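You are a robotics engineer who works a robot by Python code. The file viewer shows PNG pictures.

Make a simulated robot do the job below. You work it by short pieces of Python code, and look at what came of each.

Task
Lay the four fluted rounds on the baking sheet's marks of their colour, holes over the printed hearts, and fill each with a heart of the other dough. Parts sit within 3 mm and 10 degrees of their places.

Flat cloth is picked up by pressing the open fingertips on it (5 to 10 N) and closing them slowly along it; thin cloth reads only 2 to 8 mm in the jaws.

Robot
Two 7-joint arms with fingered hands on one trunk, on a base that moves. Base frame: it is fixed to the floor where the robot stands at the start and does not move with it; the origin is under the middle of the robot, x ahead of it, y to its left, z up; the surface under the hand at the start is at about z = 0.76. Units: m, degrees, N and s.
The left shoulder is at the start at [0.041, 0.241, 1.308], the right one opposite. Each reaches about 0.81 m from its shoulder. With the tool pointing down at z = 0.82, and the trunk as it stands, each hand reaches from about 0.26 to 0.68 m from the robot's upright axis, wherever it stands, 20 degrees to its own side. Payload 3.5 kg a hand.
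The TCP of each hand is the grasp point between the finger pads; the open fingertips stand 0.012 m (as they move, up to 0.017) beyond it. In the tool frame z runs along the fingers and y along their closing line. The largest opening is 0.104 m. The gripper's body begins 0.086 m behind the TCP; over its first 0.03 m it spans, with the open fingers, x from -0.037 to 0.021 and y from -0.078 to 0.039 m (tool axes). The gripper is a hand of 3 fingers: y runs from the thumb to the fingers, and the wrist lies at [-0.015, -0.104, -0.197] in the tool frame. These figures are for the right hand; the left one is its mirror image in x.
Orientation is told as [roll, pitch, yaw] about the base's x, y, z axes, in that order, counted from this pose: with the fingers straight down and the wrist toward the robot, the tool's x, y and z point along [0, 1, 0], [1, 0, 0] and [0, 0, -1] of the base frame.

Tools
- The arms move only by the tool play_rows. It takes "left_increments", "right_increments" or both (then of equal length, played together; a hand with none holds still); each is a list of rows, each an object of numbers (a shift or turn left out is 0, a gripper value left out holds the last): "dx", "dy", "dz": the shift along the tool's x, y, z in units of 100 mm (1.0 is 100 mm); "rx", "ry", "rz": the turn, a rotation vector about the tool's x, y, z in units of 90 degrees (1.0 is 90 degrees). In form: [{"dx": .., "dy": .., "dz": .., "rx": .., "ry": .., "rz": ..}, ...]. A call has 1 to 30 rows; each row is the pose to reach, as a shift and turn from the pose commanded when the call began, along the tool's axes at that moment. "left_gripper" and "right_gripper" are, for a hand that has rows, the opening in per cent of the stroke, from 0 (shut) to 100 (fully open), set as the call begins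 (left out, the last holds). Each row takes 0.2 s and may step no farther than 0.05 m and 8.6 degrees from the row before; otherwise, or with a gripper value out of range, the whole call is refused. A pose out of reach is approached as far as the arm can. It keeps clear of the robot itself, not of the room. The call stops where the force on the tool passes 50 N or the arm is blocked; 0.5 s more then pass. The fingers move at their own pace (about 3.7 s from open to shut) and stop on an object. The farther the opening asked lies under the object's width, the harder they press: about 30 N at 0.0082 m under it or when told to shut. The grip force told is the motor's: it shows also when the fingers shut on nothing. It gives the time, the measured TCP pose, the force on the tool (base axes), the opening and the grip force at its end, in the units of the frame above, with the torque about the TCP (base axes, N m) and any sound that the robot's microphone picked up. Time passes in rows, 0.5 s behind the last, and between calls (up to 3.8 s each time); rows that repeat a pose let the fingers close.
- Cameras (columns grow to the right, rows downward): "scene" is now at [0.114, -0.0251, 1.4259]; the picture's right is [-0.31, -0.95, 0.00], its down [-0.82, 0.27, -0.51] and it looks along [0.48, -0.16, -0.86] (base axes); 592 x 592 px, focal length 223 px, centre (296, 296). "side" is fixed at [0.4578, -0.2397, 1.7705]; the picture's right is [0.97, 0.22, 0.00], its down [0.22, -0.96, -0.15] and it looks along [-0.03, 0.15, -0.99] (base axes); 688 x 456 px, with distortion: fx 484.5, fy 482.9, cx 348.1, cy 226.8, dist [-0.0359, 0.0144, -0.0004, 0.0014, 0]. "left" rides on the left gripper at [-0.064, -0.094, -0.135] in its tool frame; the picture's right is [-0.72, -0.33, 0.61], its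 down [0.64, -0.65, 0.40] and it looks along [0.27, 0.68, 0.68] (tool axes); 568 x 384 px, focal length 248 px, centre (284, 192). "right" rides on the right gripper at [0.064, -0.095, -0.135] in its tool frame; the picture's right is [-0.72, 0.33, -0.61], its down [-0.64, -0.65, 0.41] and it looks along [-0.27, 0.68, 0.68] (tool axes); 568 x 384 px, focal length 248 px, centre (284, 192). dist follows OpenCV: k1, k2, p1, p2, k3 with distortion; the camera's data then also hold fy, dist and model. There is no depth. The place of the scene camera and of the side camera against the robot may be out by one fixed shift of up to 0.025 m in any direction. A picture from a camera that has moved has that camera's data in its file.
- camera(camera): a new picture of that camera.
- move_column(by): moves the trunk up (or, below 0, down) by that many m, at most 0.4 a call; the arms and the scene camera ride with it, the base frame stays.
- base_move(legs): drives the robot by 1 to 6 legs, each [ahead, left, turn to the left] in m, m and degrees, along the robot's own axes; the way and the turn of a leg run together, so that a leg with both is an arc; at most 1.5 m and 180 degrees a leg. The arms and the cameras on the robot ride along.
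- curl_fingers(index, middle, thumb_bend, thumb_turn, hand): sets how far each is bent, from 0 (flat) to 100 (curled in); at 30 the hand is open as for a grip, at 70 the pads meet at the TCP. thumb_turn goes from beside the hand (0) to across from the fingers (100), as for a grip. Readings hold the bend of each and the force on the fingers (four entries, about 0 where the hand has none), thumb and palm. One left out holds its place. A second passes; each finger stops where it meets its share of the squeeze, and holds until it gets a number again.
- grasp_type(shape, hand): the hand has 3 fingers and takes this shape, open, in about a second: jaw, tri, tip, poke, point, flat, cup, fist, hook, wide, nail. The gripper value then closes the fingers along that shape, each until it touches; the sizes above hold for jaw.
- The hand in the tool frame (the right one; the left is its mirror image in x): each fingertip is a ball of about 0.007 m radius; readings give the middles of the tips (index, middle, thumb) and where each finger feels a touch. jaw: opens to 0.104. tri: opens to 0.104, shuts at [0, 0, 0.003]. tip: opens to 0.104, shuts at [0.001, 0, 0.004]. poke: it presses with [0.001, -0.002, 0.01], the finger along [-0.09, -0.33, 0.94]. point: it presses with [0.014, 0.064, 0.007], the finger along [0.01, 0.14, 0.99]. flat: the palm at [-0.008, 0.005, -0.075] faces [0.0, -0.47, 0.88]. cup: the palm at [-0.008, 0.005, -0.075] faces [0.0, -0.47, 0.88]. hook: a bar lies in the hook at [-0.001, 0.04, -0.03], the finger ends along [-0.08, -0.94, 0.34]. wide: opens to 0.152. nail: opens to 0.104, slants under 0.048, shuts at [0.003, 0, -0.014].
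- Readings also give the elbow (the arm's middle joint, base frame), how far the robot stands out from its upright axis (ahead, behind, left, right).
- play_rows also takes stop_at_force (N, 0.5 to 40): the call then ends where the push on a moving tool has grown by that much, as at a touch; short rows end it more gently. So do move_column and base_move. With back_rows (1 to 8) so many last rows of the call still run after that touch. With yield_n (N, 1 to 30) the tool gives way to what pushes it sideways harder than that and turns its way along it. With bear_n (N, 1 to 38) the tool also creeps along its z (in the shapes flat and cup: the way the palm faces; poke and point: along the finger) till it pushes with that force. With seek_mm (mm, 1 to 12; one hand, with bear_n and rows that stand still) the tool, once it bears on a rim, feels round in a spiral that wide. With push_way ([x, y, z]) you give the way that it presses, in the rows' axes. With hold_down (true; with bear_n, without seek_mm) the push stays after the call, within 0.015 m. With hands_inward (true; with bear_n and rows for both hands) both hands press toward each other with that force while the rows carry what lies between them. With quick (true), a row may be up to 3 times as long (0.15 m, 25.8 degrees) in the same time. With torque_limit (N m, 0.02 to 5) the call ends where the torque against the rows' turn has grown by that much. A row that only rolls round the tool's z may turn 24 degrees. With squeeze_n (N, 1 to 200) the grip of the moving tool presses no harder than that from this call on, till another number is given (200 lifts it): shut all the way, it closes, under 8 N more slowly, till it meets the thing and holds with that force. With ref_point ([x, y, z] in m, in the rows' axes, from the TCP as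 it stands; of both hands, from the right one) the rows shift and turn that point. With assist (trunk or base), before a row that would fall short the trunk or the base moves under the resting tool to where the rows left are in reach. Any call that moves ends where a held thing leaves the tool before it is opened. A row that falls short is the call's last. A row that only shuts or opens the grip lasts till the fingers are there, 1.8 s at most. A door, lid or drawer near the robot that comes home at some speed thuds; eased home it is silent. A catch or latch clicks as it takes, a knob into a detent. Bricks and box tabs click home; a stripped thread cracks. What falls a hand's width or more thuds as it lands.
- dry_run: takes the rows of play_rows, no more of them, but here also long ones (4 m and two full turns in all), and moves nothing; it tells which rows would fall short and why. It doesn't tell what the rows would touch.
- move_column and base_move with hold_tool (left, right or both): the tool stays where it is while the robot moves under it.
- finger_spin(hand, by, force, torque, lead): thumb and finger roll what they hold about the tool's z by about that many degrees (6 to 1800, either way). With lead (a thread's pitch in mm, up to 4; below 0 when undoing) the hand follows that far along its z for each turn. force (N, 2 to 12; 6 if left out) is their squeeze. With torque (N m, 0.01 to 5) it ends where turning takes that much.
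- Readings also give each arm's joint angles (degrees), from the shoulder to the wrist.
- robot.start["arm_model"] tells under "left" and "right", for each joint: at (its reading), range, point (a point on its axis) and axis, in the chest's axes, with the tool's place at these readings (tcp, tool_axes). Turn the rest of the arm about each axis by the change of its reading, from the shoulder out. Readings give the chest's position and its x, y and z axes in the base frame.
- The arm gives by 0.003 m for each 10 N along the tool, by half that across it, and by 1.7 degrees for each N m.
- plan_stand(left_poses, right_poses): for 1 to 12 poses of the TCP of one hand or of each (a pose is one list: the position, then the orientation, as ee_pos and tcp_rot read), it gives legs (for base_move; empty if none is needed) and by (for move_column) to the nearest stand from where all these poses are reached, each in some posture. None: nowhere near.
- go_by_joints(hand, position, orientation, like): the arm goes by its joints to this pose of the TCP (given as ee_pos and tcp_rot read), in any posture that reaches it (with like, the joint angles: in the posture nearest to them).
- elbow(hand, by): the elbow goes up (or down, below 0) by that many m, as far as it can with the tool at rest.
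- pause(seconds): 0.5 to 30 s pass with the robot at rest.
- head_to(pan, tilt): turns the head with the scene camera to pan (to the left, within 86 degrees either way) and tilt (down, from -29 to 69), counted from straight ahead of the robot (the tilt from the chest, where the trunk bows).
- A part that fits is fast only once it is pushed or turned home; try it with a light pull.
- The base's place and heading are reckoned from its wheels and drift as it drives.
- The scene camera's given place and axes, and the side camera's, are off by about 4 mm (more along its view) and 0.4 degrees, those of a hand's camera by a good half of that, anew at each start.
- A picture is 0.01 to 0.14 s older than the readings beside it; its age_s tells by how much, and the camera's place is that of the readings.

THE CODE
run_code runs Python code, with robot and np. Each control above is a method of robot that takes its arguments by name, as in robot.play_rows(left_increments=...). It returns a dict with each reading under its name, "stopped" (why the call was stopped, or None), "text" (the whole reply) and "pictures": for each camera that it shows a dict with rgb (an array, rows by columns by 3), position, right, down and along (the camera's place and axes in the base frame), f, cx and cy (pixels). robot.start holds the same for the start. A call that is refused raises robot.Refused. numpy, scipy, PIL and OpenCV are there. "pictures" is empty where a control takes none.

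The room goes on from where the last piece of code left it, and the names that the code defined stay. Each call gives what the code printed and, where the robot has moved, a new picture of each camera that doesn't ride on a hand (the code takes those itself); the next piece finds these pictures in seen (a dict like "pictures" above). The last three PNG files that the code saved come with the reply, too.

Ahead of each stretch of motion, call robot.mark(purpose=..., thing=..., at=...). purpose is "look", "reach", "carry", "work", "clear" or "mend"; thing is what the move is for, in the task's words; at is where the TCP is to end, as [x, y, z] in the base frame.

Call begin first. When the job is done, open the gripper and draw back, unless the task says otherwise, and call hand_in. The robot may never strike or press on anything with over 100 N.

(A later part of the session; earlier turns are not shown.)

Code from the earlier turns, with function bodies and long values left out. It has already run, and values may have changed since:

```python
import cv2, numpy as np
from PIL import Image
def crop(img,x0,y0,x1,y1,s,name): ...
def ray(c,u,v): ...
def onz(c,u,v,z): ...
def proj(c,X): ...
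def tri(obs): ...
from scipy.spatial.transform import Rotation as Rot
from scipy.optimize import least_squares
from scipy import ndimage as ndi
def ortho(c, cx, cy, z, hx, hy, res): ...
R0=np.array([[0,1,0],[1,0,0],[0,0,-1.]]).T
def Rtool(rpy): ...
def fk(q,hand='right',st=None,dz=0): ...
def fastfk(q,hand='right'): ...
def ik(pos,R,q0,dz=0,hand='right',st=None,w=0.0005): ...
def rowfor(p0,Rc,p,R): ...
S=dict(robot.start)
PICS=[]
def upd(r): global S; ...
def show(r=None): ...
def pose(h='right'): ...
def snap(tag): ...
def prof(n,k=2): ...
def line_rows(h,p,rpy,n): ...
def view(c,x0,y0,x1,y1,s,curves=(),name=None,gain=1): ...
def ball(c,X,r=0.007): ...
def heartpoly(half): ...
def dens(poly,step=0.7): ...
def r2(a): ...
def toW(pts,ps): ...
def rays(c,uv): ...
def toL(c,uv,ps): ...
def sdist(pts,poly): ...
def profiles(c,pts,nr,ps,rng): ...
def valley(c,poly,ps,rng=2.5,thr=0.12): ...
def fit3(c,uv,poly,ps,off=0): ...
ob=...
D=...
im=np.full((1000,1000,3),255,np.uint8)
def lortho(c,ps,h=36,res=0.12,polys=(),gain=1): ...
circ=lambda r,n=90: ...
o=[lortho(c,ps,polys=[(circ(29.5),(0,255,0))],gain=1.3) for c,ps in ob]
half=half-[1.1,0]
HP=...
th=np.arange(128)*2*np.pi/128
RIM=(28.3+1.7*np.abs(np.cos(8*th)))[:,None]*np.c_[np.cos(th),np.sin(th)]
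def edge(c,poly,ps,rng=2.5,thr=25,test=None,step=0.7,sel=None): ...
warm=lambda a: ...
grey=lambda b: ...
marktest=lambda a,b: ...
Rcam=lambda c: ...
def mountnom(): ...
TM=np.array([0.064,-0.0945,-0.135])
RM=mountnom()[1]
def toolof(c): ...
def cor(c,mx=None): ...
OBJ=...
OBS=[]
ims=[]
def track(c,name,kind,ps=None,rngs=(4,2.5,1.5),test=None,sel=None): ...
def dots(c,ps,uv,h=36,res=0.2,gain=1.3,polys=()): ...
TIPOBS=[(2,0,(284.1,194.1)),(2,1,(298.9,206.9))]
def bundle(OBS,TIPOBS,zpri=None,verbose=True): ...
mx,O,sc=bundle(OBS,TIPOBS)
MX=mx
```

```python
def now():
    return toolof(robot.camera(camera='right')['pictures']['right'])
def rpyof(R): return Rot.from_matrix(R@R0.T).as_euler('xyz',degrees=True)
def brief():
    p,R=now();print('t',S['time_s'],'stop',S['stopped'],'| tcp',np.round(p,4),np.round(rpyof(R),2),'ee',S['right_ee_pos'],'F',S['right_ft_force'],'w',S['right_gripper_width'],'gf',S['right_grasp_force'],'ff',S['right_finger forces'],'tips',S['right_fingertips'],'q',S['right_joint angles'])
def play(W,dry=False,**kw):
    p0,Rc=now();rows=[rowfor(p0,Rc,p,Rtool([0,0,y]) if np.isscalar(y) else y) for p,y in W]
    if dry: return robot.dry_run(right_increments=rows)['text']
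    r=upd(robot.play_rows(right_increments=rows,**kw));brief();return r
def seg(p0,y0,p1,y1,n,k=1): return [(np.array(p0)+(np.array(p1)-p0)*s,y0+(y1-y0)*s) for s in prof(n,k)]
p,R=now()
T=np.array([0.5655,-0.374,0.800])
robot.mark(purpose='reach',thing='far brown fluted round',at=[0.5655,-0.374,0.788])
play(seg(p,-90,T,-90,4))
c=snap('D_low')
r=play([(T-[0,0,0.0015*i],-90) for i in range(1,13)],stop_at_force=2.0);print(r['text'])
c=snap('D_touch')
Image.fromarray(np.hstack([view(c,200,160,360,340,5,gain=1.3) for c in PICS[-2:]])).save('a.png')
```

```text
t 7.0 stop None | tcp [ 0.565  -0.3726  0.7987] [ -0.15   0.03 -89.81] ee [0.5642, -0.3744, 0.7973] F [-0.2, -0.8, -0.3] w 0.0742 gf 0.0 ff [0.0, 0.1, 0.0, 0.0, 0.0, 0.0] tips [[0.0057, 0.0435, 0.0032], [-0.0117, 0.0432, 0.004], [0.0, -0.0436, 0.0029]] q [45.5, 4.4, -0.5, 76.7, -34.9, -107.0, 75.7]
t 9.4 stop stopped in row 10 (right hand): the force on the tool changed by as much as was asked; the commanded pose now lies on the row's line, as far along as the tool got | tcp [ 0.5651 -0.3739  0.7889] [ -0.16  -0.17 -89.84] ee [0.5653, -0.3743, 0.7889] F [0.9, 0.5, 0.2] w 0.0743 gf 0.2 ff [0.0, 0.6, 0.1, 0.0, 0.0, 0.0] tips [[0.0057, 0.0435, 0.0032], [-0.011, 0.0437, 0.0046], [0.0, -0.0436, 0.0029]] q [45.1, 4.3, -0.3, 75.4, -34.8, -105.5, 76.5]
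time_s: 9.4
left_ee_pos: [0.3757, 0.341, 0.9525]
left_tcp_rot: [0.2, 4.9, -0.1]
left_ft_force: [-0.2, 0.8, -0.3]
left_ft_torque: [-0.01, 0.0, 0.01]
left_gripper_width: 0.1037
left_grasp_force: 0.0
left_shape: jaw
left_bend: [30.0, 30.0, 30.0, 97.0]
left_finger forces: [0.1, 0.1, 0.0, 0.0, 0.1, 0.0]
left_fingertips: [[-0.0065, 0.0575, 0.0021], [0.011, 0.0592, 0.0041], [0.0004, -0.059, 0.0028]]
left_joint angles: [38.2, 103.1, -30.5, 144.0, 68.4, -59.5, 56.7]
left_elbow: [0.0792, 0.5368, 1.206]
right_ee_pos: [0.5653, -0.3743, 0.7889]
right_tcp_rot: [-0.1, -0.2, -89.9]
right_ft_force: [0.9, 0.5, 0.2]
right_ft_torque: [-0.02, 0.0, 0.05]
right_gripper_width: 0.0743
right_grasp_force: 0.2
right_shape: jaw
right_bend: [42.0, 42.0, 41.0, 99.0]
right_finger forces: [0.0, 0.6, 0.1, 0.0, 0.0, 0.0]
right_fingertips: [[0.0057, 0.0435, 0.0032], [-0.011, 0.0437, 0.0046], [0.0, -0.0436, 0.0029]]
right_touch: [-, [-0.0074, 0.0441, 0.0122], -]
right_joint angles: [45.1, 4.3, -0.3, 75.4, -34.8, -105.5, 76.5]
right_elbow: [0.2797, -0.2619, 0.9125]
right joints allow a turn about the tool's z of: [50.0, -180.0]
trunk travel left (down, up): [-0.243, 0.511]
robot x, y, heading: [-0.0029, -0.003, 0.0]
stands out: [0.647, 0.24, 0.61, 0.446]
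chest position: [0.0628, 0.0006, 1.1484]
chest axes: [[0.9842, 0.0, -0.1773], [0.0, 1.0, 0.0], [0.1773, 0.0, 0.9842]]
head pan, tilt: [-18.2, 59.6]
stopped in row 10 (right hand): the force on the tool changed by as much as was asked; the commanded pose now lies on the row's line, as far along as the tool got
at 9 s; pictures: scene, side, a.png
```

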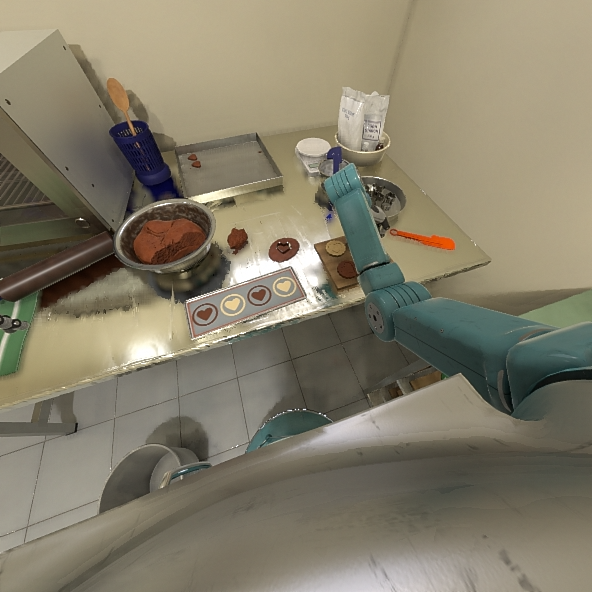

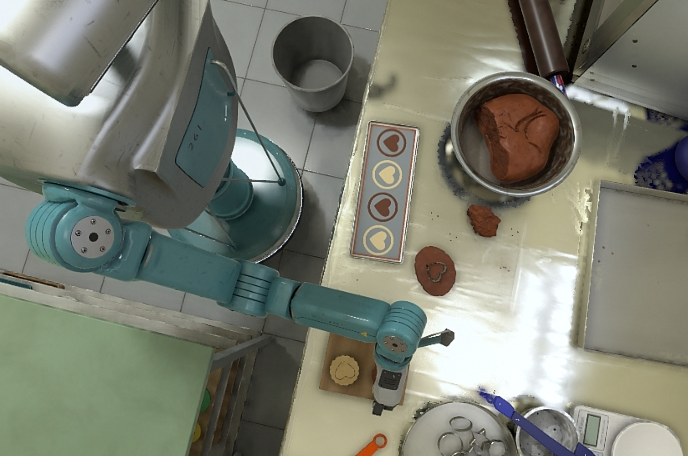

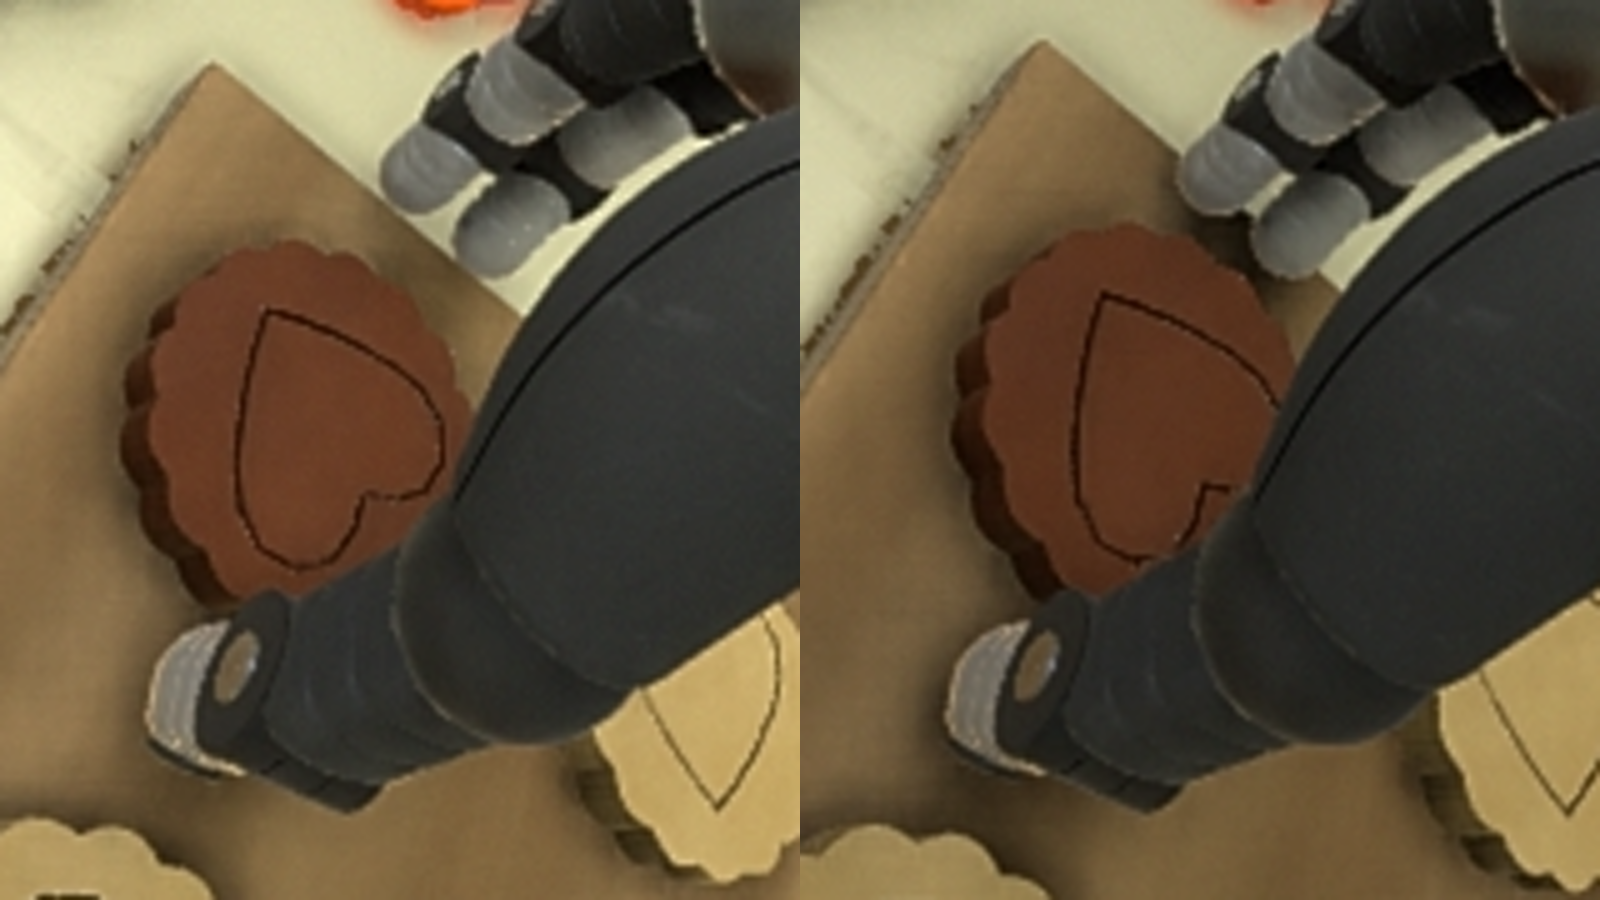

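```python
ims=[]
for i in (2,3,4):
    ps,uv,e,m=track(PICS[i],'D','cut');print(i,np.round(ps,4),len(uv),round(e,2),round(m,2), np.round((toolof(PICS[i])[0]-PICS[i]['ee'])*1000,1))
    if i>2: OBS.append((i,'D','cut',uv))
cc=cor(PICS[4])
view(cc,220,195,310,290,10,[(proj(cc,toW(RIM,ps)),(0,255,0)),(proj(cc,toW(RIM,ps-[0,0,0.008,0])),(0,255,255)),(proj(cc,toW(RIM,ps-[0,0,0.010,0])),(255,255,0))],'a.png',1.6)
mx,O,sc=bundle(OBS,TIPOBS)
```

```text
2 [  0.5639  -0.3737   0.7866 -28.3671] 174 0.21 -0.17 [ 0.8 -1.4  0.7]
3 [  0.5636  -0.3717   0.7866 -28.1817] 171 0.18 -0.15 [0.8 1.8 1.4]
4 [  0.5632  -0.3719   0.7866 -28.6048] 136 0.19 -0.08 [-0.2  0.4 -0. ]
mount [-0.25 -5.39 -4.   -0.15 -0.01 -0.39] +- [1.13 1.36 1.25 0.05 0.04 0.31 1.15 8.26] scale 1.007647468682125 off -0.3282190594757157 tips [1.4 0.5 0.2 1.2]
A [  0.4769  -0.2851   0.7859 217.0396]
B [  0.5591  -0.2825   0.7859 167.0954]
C [  0.4788  -0.3788   0.7859 111.3995]
D [  0.5636  -0.3718   0.7859 -27.4855]
M1 [  0.4869  -0.1039   0.7662 185.2048]
M2 [  0.4805  -0.0318   0.7662 184.8684]
M3 [  0.4742   0.04     0.7662 184.9323]
at 9 s; pictures: a.png
```

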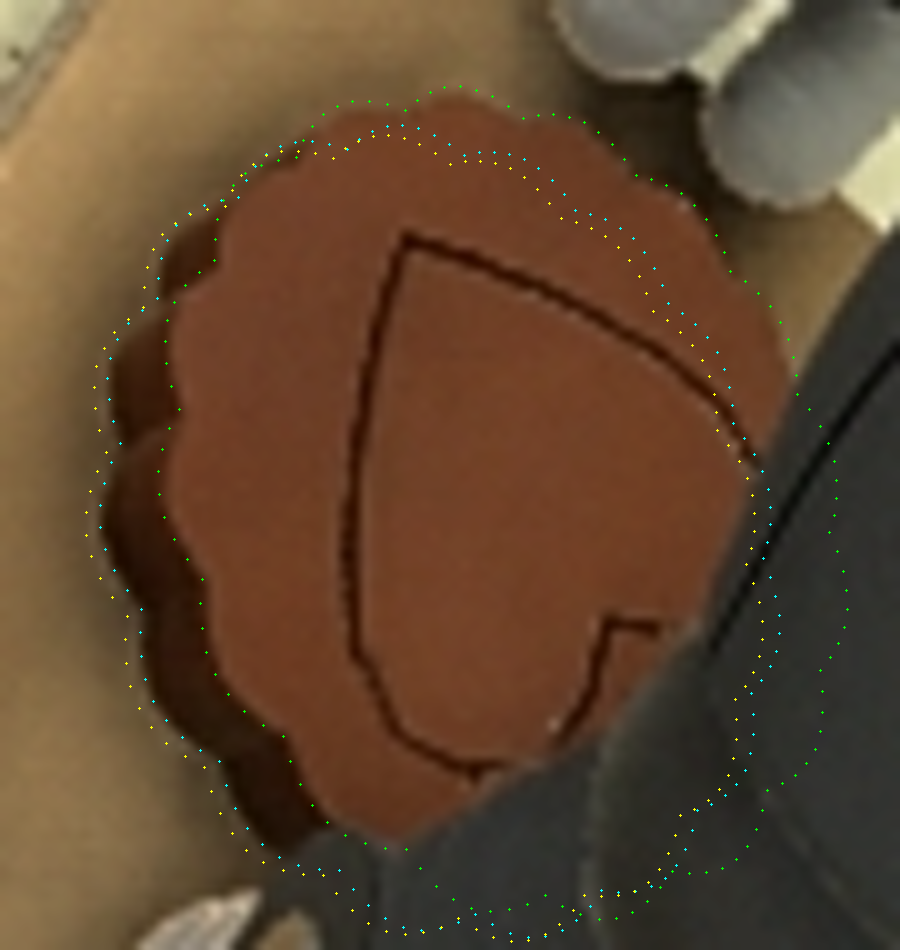

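```python
r=upd(robot.play_rows(right_increments=[dict(dz=-0.005,dy=-0.01)]*5,right_gripper=0,squeeze_n=5));brief();print(r.get('right_touch'))
c=snap('D_grip');view(c,200,160,360,340,5,gain=1.3,name='a.png');
```

```text
t 10.9 stop None | tcp [ 0.5656 -0.3734  0.789 ] [ -0.1   -0.21 -89.84] ee [0.5666, -0.3741, 0.7887] F [-0.4, 0.5, 0.9] w 0.0546 gf 5.2 ff [1.7, 0.2, 0.0, 0.0, 1.5, 0.0] tips [[0.0056, 0.0307, 0.0039], [-0.0107, 0.0319, 0.004], [-0.0005, -0.0378, 0.0027]] q [45.1, 4.2, -0.3, 75.3, -34.9, -105.5, 76.6]
[[0.0072, 0.0272, 0.0066], None, [-0.0004, -0.0322, 0.0026]]
at 11 s; pictures: scene, side, a.png
```

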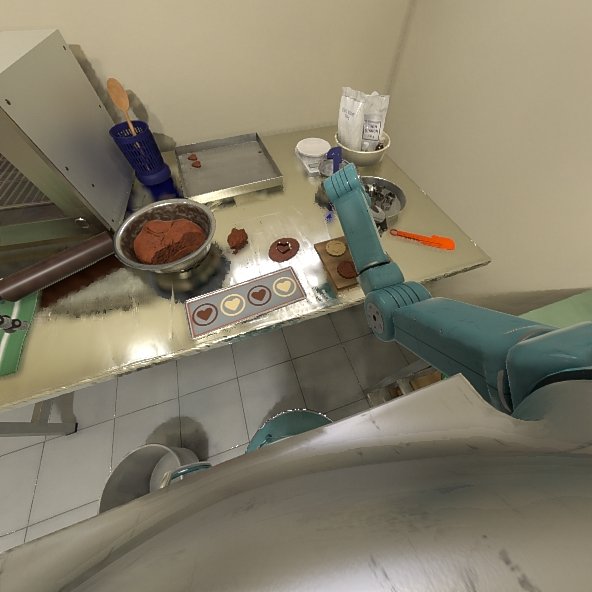

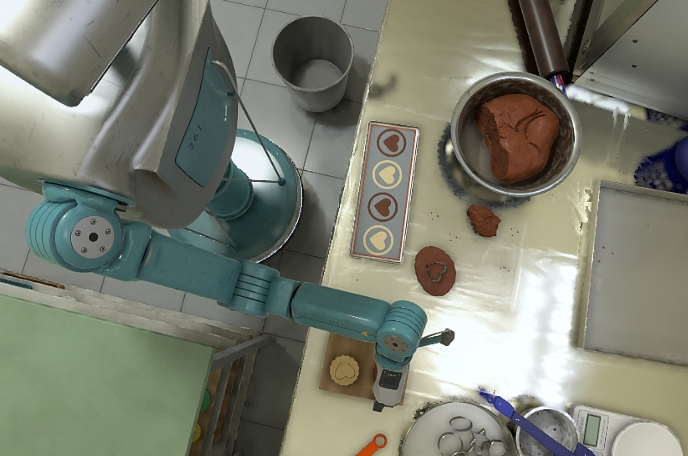

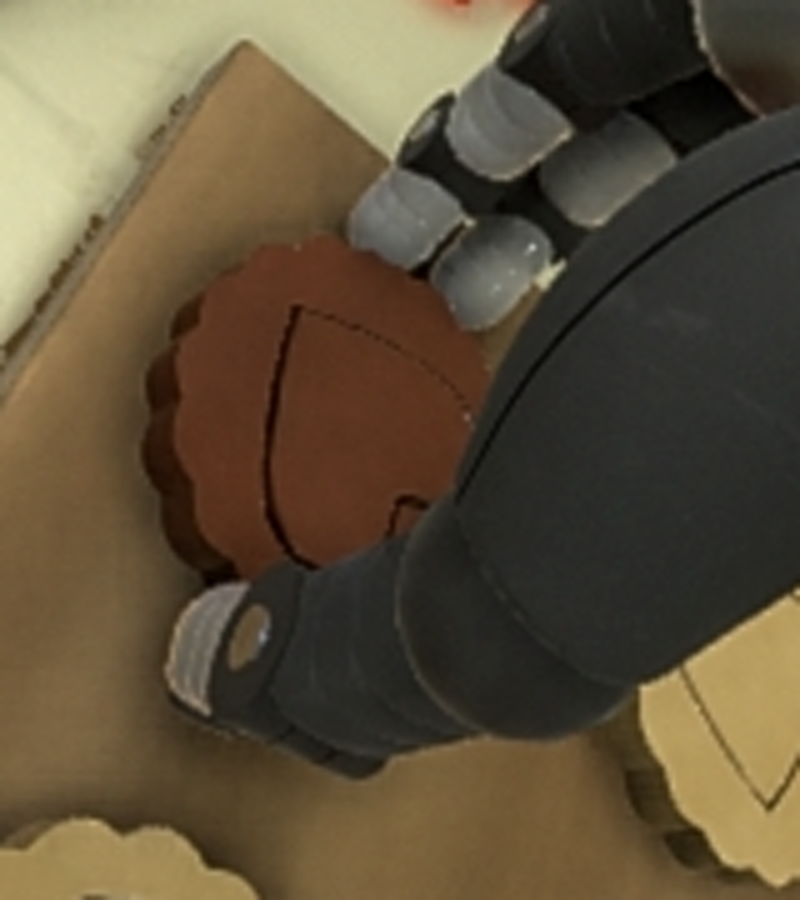

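```python
robot.mark(purpose='carry',thing='far brown fluted round',at=[0.481,-0.036,0.782])
r=upd(robot.play_rows(right_increments=[dict(dz=-z/100) for z in (0.3,1.5,4,7,11,17,25)],squeeze_n=8));brief();print(r.get('right_touch'))
c=snap('D_lift');view(c,200,160,360,340,5,gain=1.3,name='a.png');
def arc(p0,y0,p1,y1,n,h=0.02,k=2):
    return [(np.array(p0)+(np.array(p1)-p0)*s+[0,0,h*np.sin(np.pi*(i+1)/n)],y0+(y1-y0)*s) for i,s in enumerate(prof(n,k))]
p,R=now()
W=arc(p,-90,(0.481,-0.036,0.825),123,28,0.025);print(play(W,dry=True))
q=S['right_joint angles']
for pp,y in W[::3]:
    q,e,el=ik(pp,Rtool([0,0,y]),q,0,st=S);print(round(y),np.round(q),round(e,2),np.round(el,2))
```

```text
t 12.7 stop None | tcp [ 0.5663 -0.373   0.8142] [ -0.15  -0.08 -89.84] ee [0.566, -0.373, 0.8145] F [-0.1, 0.0, -1.0] w 0.0508 gf 7.9 ff [5.1, 3.1, 0.0, 0.0, 8.1, 0.0] tips [[0.0057, 0.0305, 0.004], [-0.0106, 0.0306, 0.004], [-0.0001, -0.037, 0.0028]] q [46.7, 4.4, -0.4, 78.0, -35.4, -108.9, 74.1]
[[0.0061, 0.0243, 0.0041], [-0.009, 0.025, 0.0037], [0.0006, -0.0313, 0.0024]]
right hand would fall short: row 23 (row 23: the arm would meet the robot's body; short by 0.008 m and 221.0 degrees; another posture of the arm reaches the last pose; with assist the robot looks for a place from which the rows are in reach)
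right fingertips at the last pose, as now bent (base frame): [[0.46, -0.014, 0.819], [0.474, -0.005, 0.819], [0.501, -0.067, 0.82]]
-87 [  46.    5.   -1.   80.  -35. -109.   72.] 0.0 [ 0.28 -0.26  0.92]
-65 [  39.    7.   -6.   95.  -26. -107.   57.] 0.0 [ 0.25 -0.27  0.9 ]
-41 [  34.   10.   -9.  107.  -14. -103.   42.] 0.0 [ 0.23 -0.29  0.88]
-16 [ 31.  14. -10. 114.   1. -98.  27.] 0.0 [ 0.21 -0.31  0.88]
8 [ 30.  17. -11. 115.  18. -94.  11.] 0.0 [ 0.21 -0.32  0.88]
33 [ 33.  19. -13. 113.  34. -91.  -7.] 0.0 [ 0.22 -0.33  0.89]
57 [ 37.  18. -17. 106.  48. -92. -26.] 0.0 [ 0.24 -0.33  0.9 ]
82 [ 44.  15. -22.  96.  58. -97. -45.] 0.0 [ 0.27 -0.31  0.91]
107 [  51.   10.  -28.   83.   65. -103.  -65.] 0.0 [ 0.3  -0.28  0.93]
123 [  56.    5.  -34.   73.   67. -106.  -78.] 0.0 [ 0.32 -0.25  0.95]
at 13 s; pictures: scene, side, a.png
```

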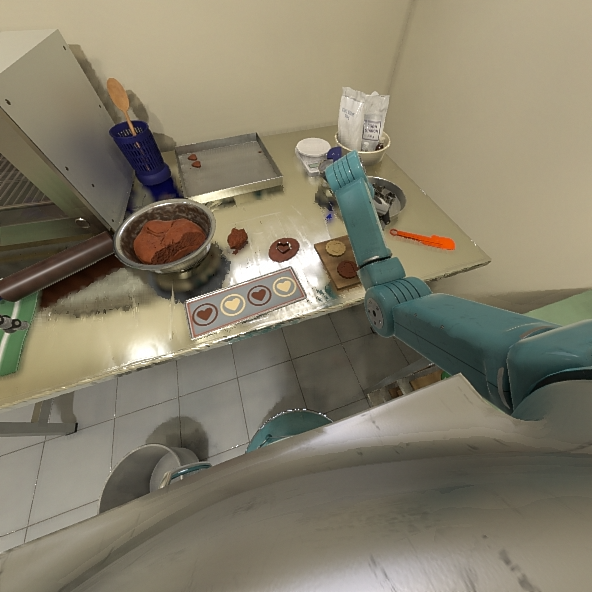

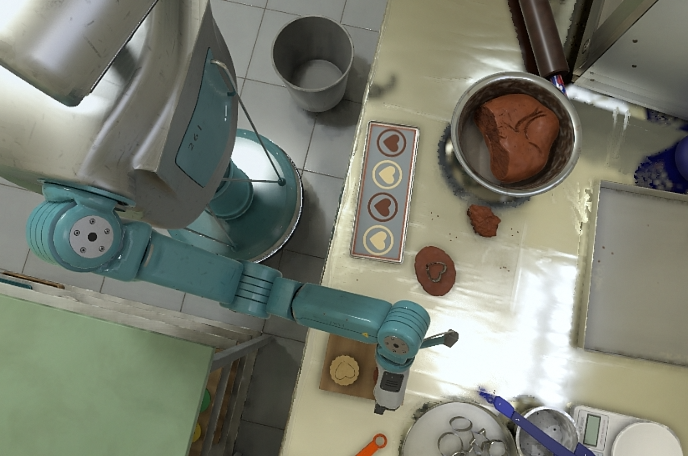

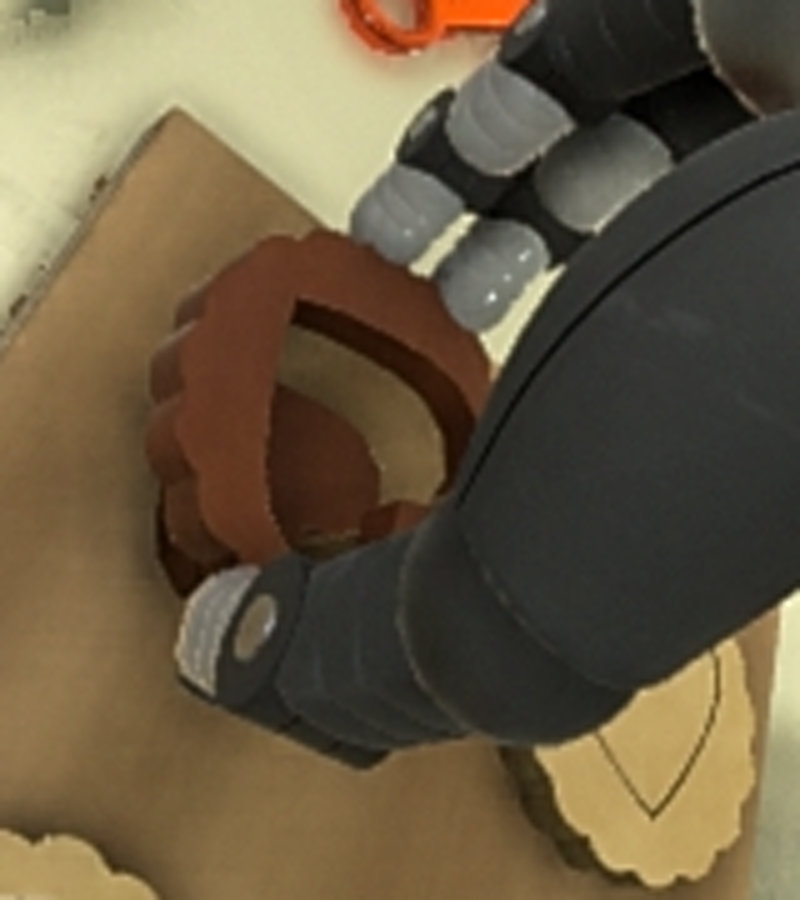

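```python
def mkrows(W):
    p0,Rc=now();rows=[];last=np.zeros(3)
    for p,y in W:
        r=rowfor(p0,Rc,p,Rtool([0,0,y]) if np.isscalar(y) else y);v=np.array([r['rx'],r['ry'],r['rz']]);n=np.linalg.norm(v)
        if n>1 and np.linalg.norm(v*(1-4/n)-last)<np.linalg.norm(v-last): v=v*(1-4/n)
        r.update(rx=float(v[0]),ry=float(v[1]),rz=float(v[2]));last=v;rows.append(r)
    return rows
def play(W,dry=False,**kw):
    rows=mkrows(W)
    t=robot.dry_run(right_increments=rows)['text']
    if dry: return t
    if 'fall short' in t: raise Exception(t)
    r=upd(robot.play_rows(right_increments=rows,**kw));brief();return r
W=arc(p,-90,(0.479,-0.035,0.822),123,28,0.025)
play(W)
c=snap('M2_high');Image.fromarray(c['rgb']).resize((1136,768),Image.BICUBIC).save('a.png')
```

```text
t 18.6 stop None | tcp [ 0.4803 -0.0357  0.821 ] [ -0.07   0.28 122.91] ee [0.4776, -0.0344, 0.8197] F [-1.0, -0.3, -0.5] w 0.0508 gf 8.0 ff [5.2, 3.4, 0.1, 0.1, 8.5, 0.0] tips [[0.0057, 0.0305, 0.004], [-0.0106, 0.0306, 0.004], [-0.0007, -0.0352, 0.0035]] q [61.5, 12.0, -48.5, 73.9, 80.1, -95.6, -75.0]
at 19 s; pictures: scene, side, a.png
```

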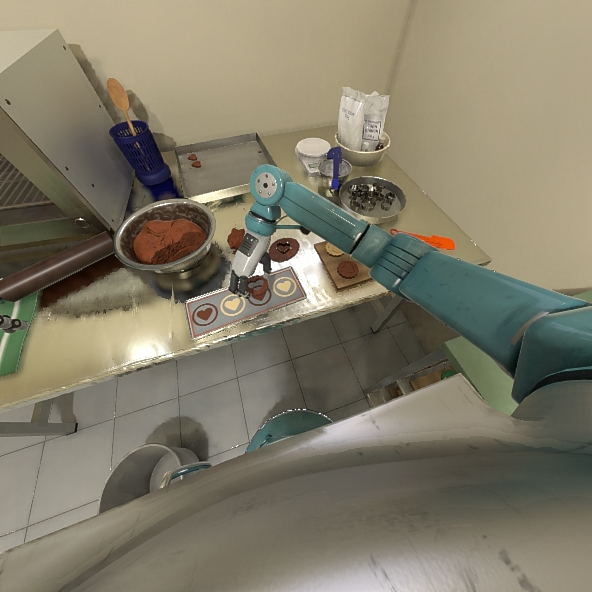

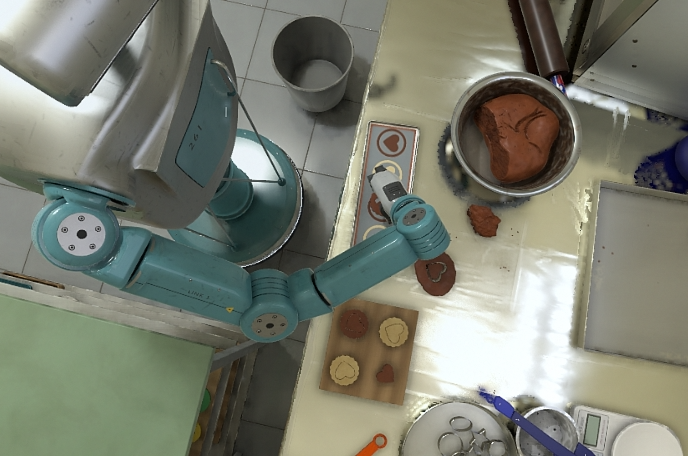

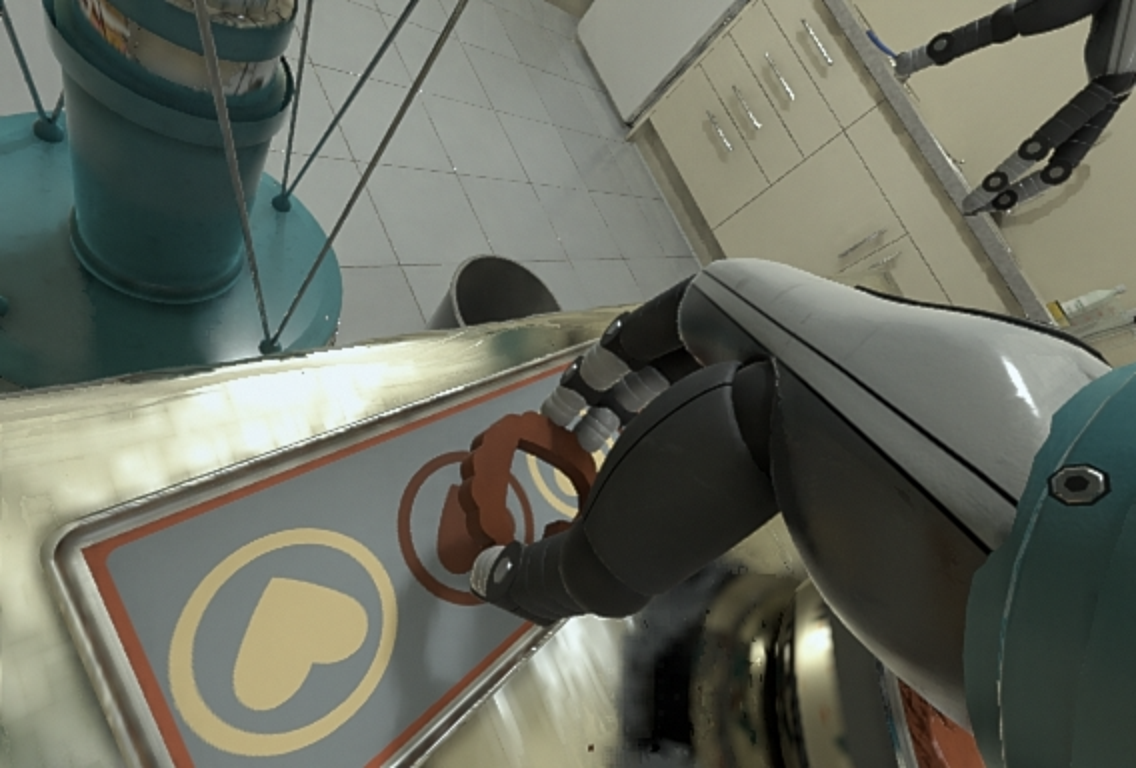

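```python
c2=snap('M2_high2')
Image.fromarray(np.hstack([view(c,215,180,325,310,5,gain=1.6) for c in PICS[-3:]])).save('a.png')
print(S.get('right_touch'))
ims=[]
for n in ['M1','M2']:
    for k in ['print','ring']:
        ps,uv,e,m=track(c,n,k,rngs=(6,4,2.5,1.5) if k=='print' else (2,1.5),ps=None if k=='print' else ps);print(n,k,np.round(ps,4),len(uv),round(e,2),round(m,2));ims.append(dots(c,ps,uv))
Image.fromarray(np.hstack(ims)).save('b.png')
```

```text
[[0.0059, 0.0261, 0.0042], [-0.0088, 0.0253, 0.0046], [0.0004, -0.0306, 0.0028]]
M1 print [  0.4892  -0.1105   0.7723 182.1806] 96 0.35 -0.21
M1 ring [  0.4889  -0.1102   0.7723 176.1782] 93 0.33 -0.01
M2 print [  0.4837  -0.041    0.7723 182.5734] 92 0.59 -0.14
M2 ring [  0.4842  -0.0404   0.7723 179.9467] 113 0.49 -0.12
at 19 s; pictures: a.png, b.png
```

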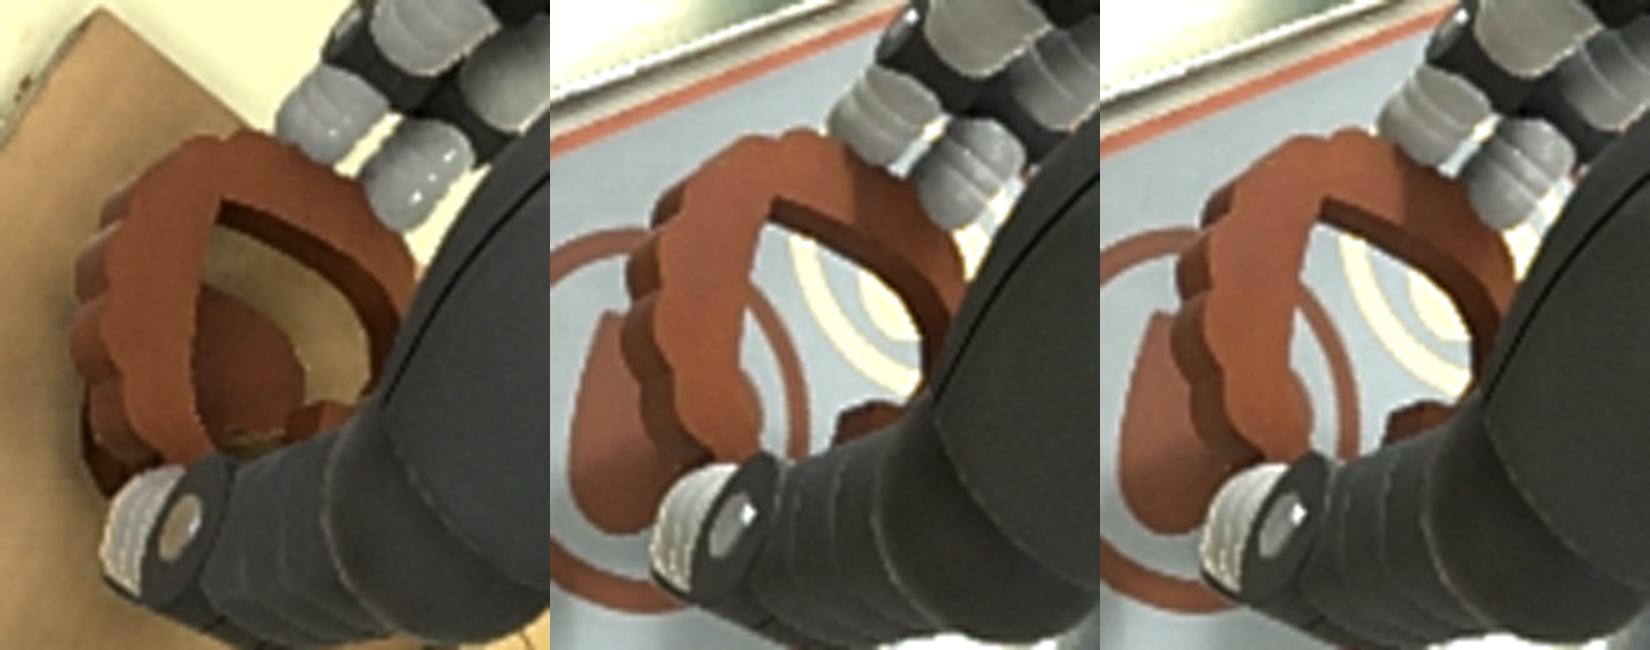

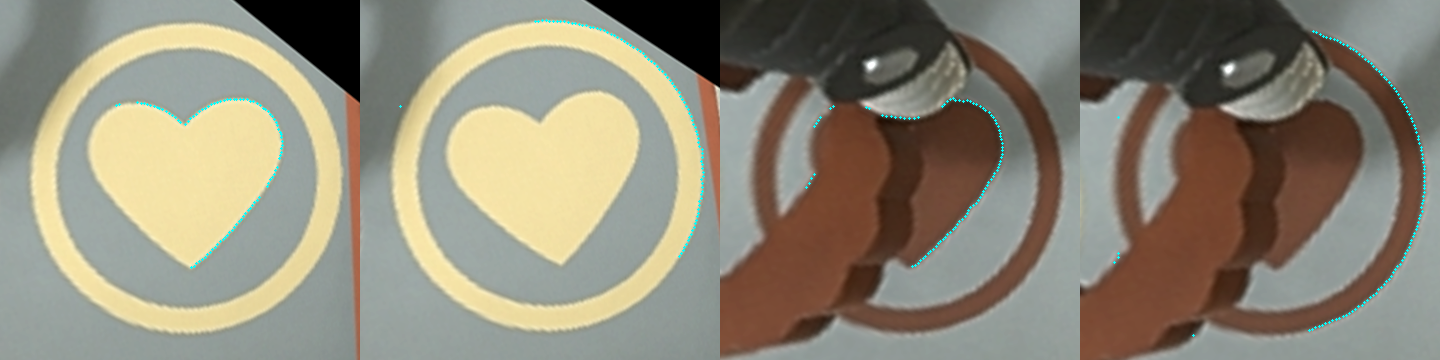

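```python
def track(c,name,kind,ps=None,rngs=(4,2.5,1.5),test=None,sel=None,thr=25):
    cc=cor(c);ps=(OBJ[name] if ps is None else ps).copy();poly=SH[kind]
    for rg in rngs:
        uv=valley(cc,poly,ps,rg,0.06) if kind=='cut' else edge(cc,poly,ps,rg,thr=thr,test=test or marktest,sel=sel)
        ps,e=fit3(cc,uv,poly,ps)
    return ps,uv,e,np.median(sdist(toL(cc,uv,ps),poly))
SH={'cut':HP,'print':HP,'ring':circ(32.3),'rim':RIM}
i=len(PICS)-2;c=PICS[i];ims=[]
for n,p0 in [('M1',[0.4872,-0.1065,0.765,185]),('M2',[0.481,-0.036,0.765,185])]:
    ps=np.array(p0)
    for k in (['print','ring'] if n=='M1' else ['ring']):
        ps_,uv,e,m=track(c,n,k,rngs=(5,3,2.5,1.5) if k=='print' else (3,2,1.5),ps=ps);print(n,k,np.round(ps_,4),len(uv),round(e,2),round(m,2));ims.append(dots(c,ps_,uv));OBS.append((i,n,k,uv))
        ps=ps_
for n in ['M1','M2','M3']:
    ps,uv,e,m=track(PICS[0],n,'ring',rngs=(2,1.5));OBS.append((0,n,'ring',uv));print(n,np.round(ps,4),len(uv),e,m)
Image.fromarray(np.hstack(ims)).save('b.png')
def bundle(OBS,TIPOBS,ztop=0.7847):
    names=sorted({o[1] for o in OBS if o[1][0]!='M'});pics=sorted({o[0] for o in OBS});b=15;b2=b+3*len(names)
    def un(x):
        O={n:np.r_[OBJ[n][:2]+x[b+3*j:b+2+3*j]/1e3,ztop+x[6]/1e3,OBJ[n][3]+x[b+2+3*j]] for j,n in enumerate(names)}
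        a=185+x[13];d=np.array([np.cos(np.radians(a-90)),np.sin(np.radians(a-90))])
        for j in range(4): O['M%d'%(j+1)]=np.r_[np.array([0.487,-0.1065])+x[11:13]/1e3+d*j*(71.5+x[14])/1e3,0.765+x[7]/1e3,a]
        return x[:6],O,1+x[8]/100,x[9],32.3+x[10]
    def f(x):
        mx,O,sc,off,rr=un(x);res=[mx[:3]/2.5,mx[3:]/0.25,[x[6]/0.7,x[8]/2,off/0.5],(x[b2:].reshape(-1,6)/[.7,.7,.7,.1,.1,.1]).ravel()];cs={}
        for j,i in enumerate(pics): cs[i]=cor(PICS[i],mx+x[b2+6*j:b2+6*j+6])
        for i,n,k,uv in OBS:
            c=cs[i];L=toL(c,uv[::2],O[n]);d=np.linalg.norm(L,axis=1)-rr if k=='ring' else sdist(L,HP*sc)-(off if k=='print' else 0)
            res.append(d/(np.linalg.norm(c['position']-O[n][:3])/c['f']*1000)/0.4)
        for i,j,uv in TIPOBS:
            p,R=toolof(PICS[i]);res.append((proj(cor(PICS[i],mx),p+R@PICS[i]['tips'][j])-uv)/1.0)
        return np.concatenate(res)
    s=least_squares(f,np.zeros(b2+6*len(pics)),loss='soft_l1',f_scale=2);mx,O,sc,off,rr=un(s.x);sg=np.sqrt(np.diag(np.linalg.pinv(s.jac.T@s.jac)))
    print('mount',np.round(mx,2),'+-',np.round(sg[:8],2),'scale',sc,'off',off,'ring',rr,'pitch',71.5+s.x[14],'tips',np.round(s.fun[-2*len(TIPOBS):],1))
    for n in O: print(n,np.round(O[n],4))
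    print(np.round(s.x[b2:].reshape(-1,6),2))
    return mx,O,sc,off,rr
mx,O,sc,off,rr=bundle(OBS,TIPOBS)
```

```text
M1 print [  0.4901  -0.1102   0.765  184.5376] 174 0.29 -0.25
M1 ring [  0.4901  -0.1102   0.765  184.4465] 270 0.11 -0.07
M2 ring [  0.4844  -0.038    0.765  186.7246] 191 0.17 -0.12
M1 [  0.4869  -0.1096   0.7723 183.1075] 208 0.6159593824038792 -0.4834030294501669
M2 [  0.4815  -0.0384   0.7723 180.3829] 254 0.7671965244650825 -0.6475610199801656
M3 [  0.4752   0.0331   0.7723 183.4618] 157 0.35808621401824375 -0.19973775309106043
mount [-1.46 -0.37  0.23 -0.07  0.05  0.07] +- [0.63 0.48 0.73 0.09 0.09 0.14 0.6  1.42] scale 0.988597508468638 off -0.23288847519636569 ring 31.804856993200257 pitch 71.5072558870672 tips [1.1 0.1 0.5 1. ]
A [  0.4784  -0.2876   0.7851 216.7799]
B [  0.5594  -0.2857   0.7851 166.6539]
C [  0.4795  -0.3804   0.7851 110.8483]
D [  0.5634  -0.3741   0.7851 -28.1512]
M1 [  0.4892  -0.1087   0.7661 184.5086]
M2 [  0.4836  -0.0374   0.7661 184.5086]
M3 [  0.478    0.0339   0.7661 184.5086]
M4 [  0.4724   0.1052   0.7661 184.5086]
[[ 0.31 -0.34  0.02  0.    0.   -0.03]
 [ 0.24 -0.14  0.47  0.05  0.05 -0.07]
 [ 0.13 -0.84  0.    0.04 -0.01  0.07]
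 [-0.01  0.75  0.11 -0.01  0.01 -0.02]
 [ 0.1   0.59  0.16 -0.    0.04 -0.01]
 [ 0.1   0.1  -0.4  -0.1  -0.03  0.02]]
at 19 s; pictures: b.png
```

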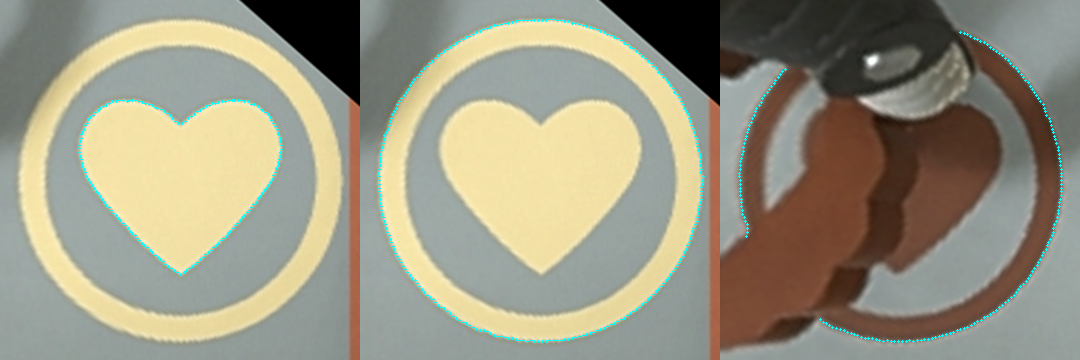

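```python
MX=mx;OBJ.update(O);HP=HP*0.993;RIM=RIM*0.99;SH={'cut':HP,'print':HP,'ring':circ(31.9),'rim':RIM}
def offs(poly,d):
    e=np.roll(poly,-1,0)-poly;e/=np.linalg.norm(e,axis=1)[:,None];n=np.c_[e[:,1],-e[:,0]];m=np.roll(n,1,0)
    return poly+d*(n+m)/(1+(n*m).sum(1))[:,None]
HOLE=offs(HP,0.3);HEART=offs(HP,-0.3);TH=8.0
def R6(ps): return Rot.from_euler('ZYX',[ps[3],ps[5],ps[4]],degrees=True).as_matrix()
def W6(P3,ps): return P3@R6(ps).T/1000+ps[:3]
def model(kind,cc,ps,bottom=True):
    cl=(cc['position']-ps[:3])@R6(ps)*1000;P3=[];T3=[];K=[]
    for poly,sg in {'round':[(RIM,1),(HOLE,-1)],'heart':[(HEART,1)],'rim':[(RIM,1)]}[kind]:
        p,n=dens(poly,0.8);n=n*sg;t=np.c_[-n[:,1],n[:,0],0*n[:,0]]
        P3.append(np.c_[p,0*p[:,0]]);T3.append(t);K+=[0 if sg>0 else 2]*len(p)
        if bottom:
            v=((cl[:2]-p)*n).sum(1)/np.linalg.norm(cl[:2]-p,axis=1)>0.55
            q=p+(cl[:2]-p)*TH/(cl[2]+TH);v&=sdist(q,poly)*sg>2
            P3.append(np.c_[p,0*p[:,0]-TH][v]);T3.append(t[v]);K+=[1 if sg>0 else 3]*v.sum()
    return np.vstack(P3),np.vstack(T3),np.array(K)
def handmask(c):
    m=np.zeros(c['rgb'].shape[:2],np.uint8)
    cv2.fillPoly(m,[np.int32([(568,120),(345,128),(335,185),(312,203),(298,225),(288,255),(280,265),(280,312),(320,312),(390,260),(480,384),(568,384)])],1)
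    cc=cor(c);p,R=toolof(c)
    for j,t in enumerate(c['tips']):
        u=proj(cc,p+R@t)
        if j<2: cv2.line(m,tuple(np.int32(u)),tuple(np.int32(u+[25,-25])),1,21)
        else: cv2.line(m,tuple(np.int32(u)),(300,283),1,35)
    return m
def fit6(c,kind,ps,free=(0,1,3),rngs=(3,2,1.5),thr=14,mask=None,bottom=True,use=None):
    cc=cor(c);ps=np.r_[ps,0,0][:6].astype(float);m=handmask(c) if mask is None else mask;sc=np.array([1e-3,1e-3,1e-3,1,1,1]);free=list(free)
    for rg in rngs:
        P3,T3,K=model(kind,cc,ps,bottom);uv=proj(cc,W6(P3,ps));t=proj(cc,W6(P3+.1*T3,ps))-uv;n=np.c_[t[:,1],-t[:,0]];n/=np.linalg.norm(n,axis=1)[:,None]
        s=np.arange(-rg-1.5,rg+1.51,.1);G=uv[:,None]+s[None,:,None]*n[:,None]
        I=np.stack([ndi.map_coordinates(c['rgb'][...,k].astype(float),[G[...,1],G[...,0]],order=3,mode='nearest') for k in range(3)],-1)
        g=np.linalg.norm(ndi.gaussian_filter1d(I,5,axis=1,order=1),axis=-1)[:,15:-15];k=g.argmax(1);i=np.arange(len(k))
        E=uv+s[k+15][:,None]*n;H,W_=m.shape;ins=(E[:,0]>2)&(E[:,0]<W_-3)&(E[:,1]>2)&(E[:,1]<H-3)
        ok=ins&(np.linalg.norm(I[i,k]-I[i,k+30],axis=1)>thr)&(k>0)&(k<g.shape[1]-1)&(m[np.clip(np.int32(E[:,1]+.5),0,H-1),np.clip(np.int32(E[:,0]+.5),0,W_-1)]==0)
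        if use is not None: ok&=np.isin(K,use)
        def up(x): q=ps.copy();q[free]+=x*sc[free];return q
        r=least_squares(lambda x:((proj(cc,W6(P3[ok],up(x)))-E[ok])*n[ok]).sum(1),np.zeros(len(free)),loss='cauchy',f_scale=max(.35,rg/4));ps=up(r.x)
    sg=np.sqrt(np.diag(np.linalg.pinv(r.jac.T@r.jac)))*.4
    return ps,dict(E=E[ok],uv=proj(cc,W6(P3,ps)),n=int(ok.sum()),mad=round(float(np.median(np.abs(r.fun))),2),sg=np.round(sg,2),res=r.fun,K=K[ok])
def vis(c,infos,s=7,gain=1.4,pad=8):
    U=np.vstack([i['uv'] for i in infos]);x0,y0=np.maximum(np.int32(U.min(0))-pad,0);x1,y1=np.minimum(np.int32(U.max(0))+pad,[568,384])
    return view(c,x0,y0,x1,y1,s,[(i['uv'],(0,255,0)) for i in infos]+[(i['E'],(0,0,255)) for i in infos],gain=gain)
def sheet(ims,name):
    H=max(i.shape[0] for i in ims);Image.fromarray(np.hstack([np.pad(i,((0,H-i.shape[0]),(0,4),(0,0))) for i in ims])).save(name)
def intool(c,ps):
    p,R=toolof(c);return np.r_[R.T@(ps[:3]-p)*1000,(ps[3]-rpyof(R)[2]+180)%360-180,ps[4:]]
def fromtool(c,t):
    p,R=toolof(c);return np.r_[p+R@np.array(t[:3])/1000,t[3]+rpyof(R)[2],t[4:]]
ims=[]
for c in [PICS[5],PICS[6],PICS[7]]:
    kind='rim' if c is PICS[5] else 'round'
    ps,inf=fit6(c,kind,fromtool(c,[-2,-3,4,61.5]));print(c['tag'],np.round(intool(c,ps),2),inf['n'],inf['mad'])
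    ps2,inf=fit6(c,kind,ps,free=range(6));print('   6dof',np.round(intool(c,ps2),2),inf['n'],inf['mad'],inf['sg']);ims.append(vis(c,[inf],6))
sheet(ims,'a.png')
```

```text
D_grip [-2.33 -3.08  4.   61.1   0.    0.  ] 115 0.2
   6dof [-2.32 -3.1   4.49 60.92  1.43 -0.02] 114 0.11 [0.25 0.64 1.19 0.42 0.47 0.91]
D_lift [-1.99 -1.85  4.   60.56  0.    0.  ] 253 0.27
   6dof [-1.67 -2.3   3.33 61.13  1.01 -0.66] 252 0.22 [0.16 0.29 0.43 0.28 0.23 0.31]
M2_high [-2.08 -1.67  3.99 59.9   0.    0.  ] 235 0.29
   6dof [-1.7  -2.09  3.21 60.7   1.45 -0.45] 236 0.25 [0.08 0.44 0.63 0.28 0.32 0.32]
at 19 s; pictures: a.png
```

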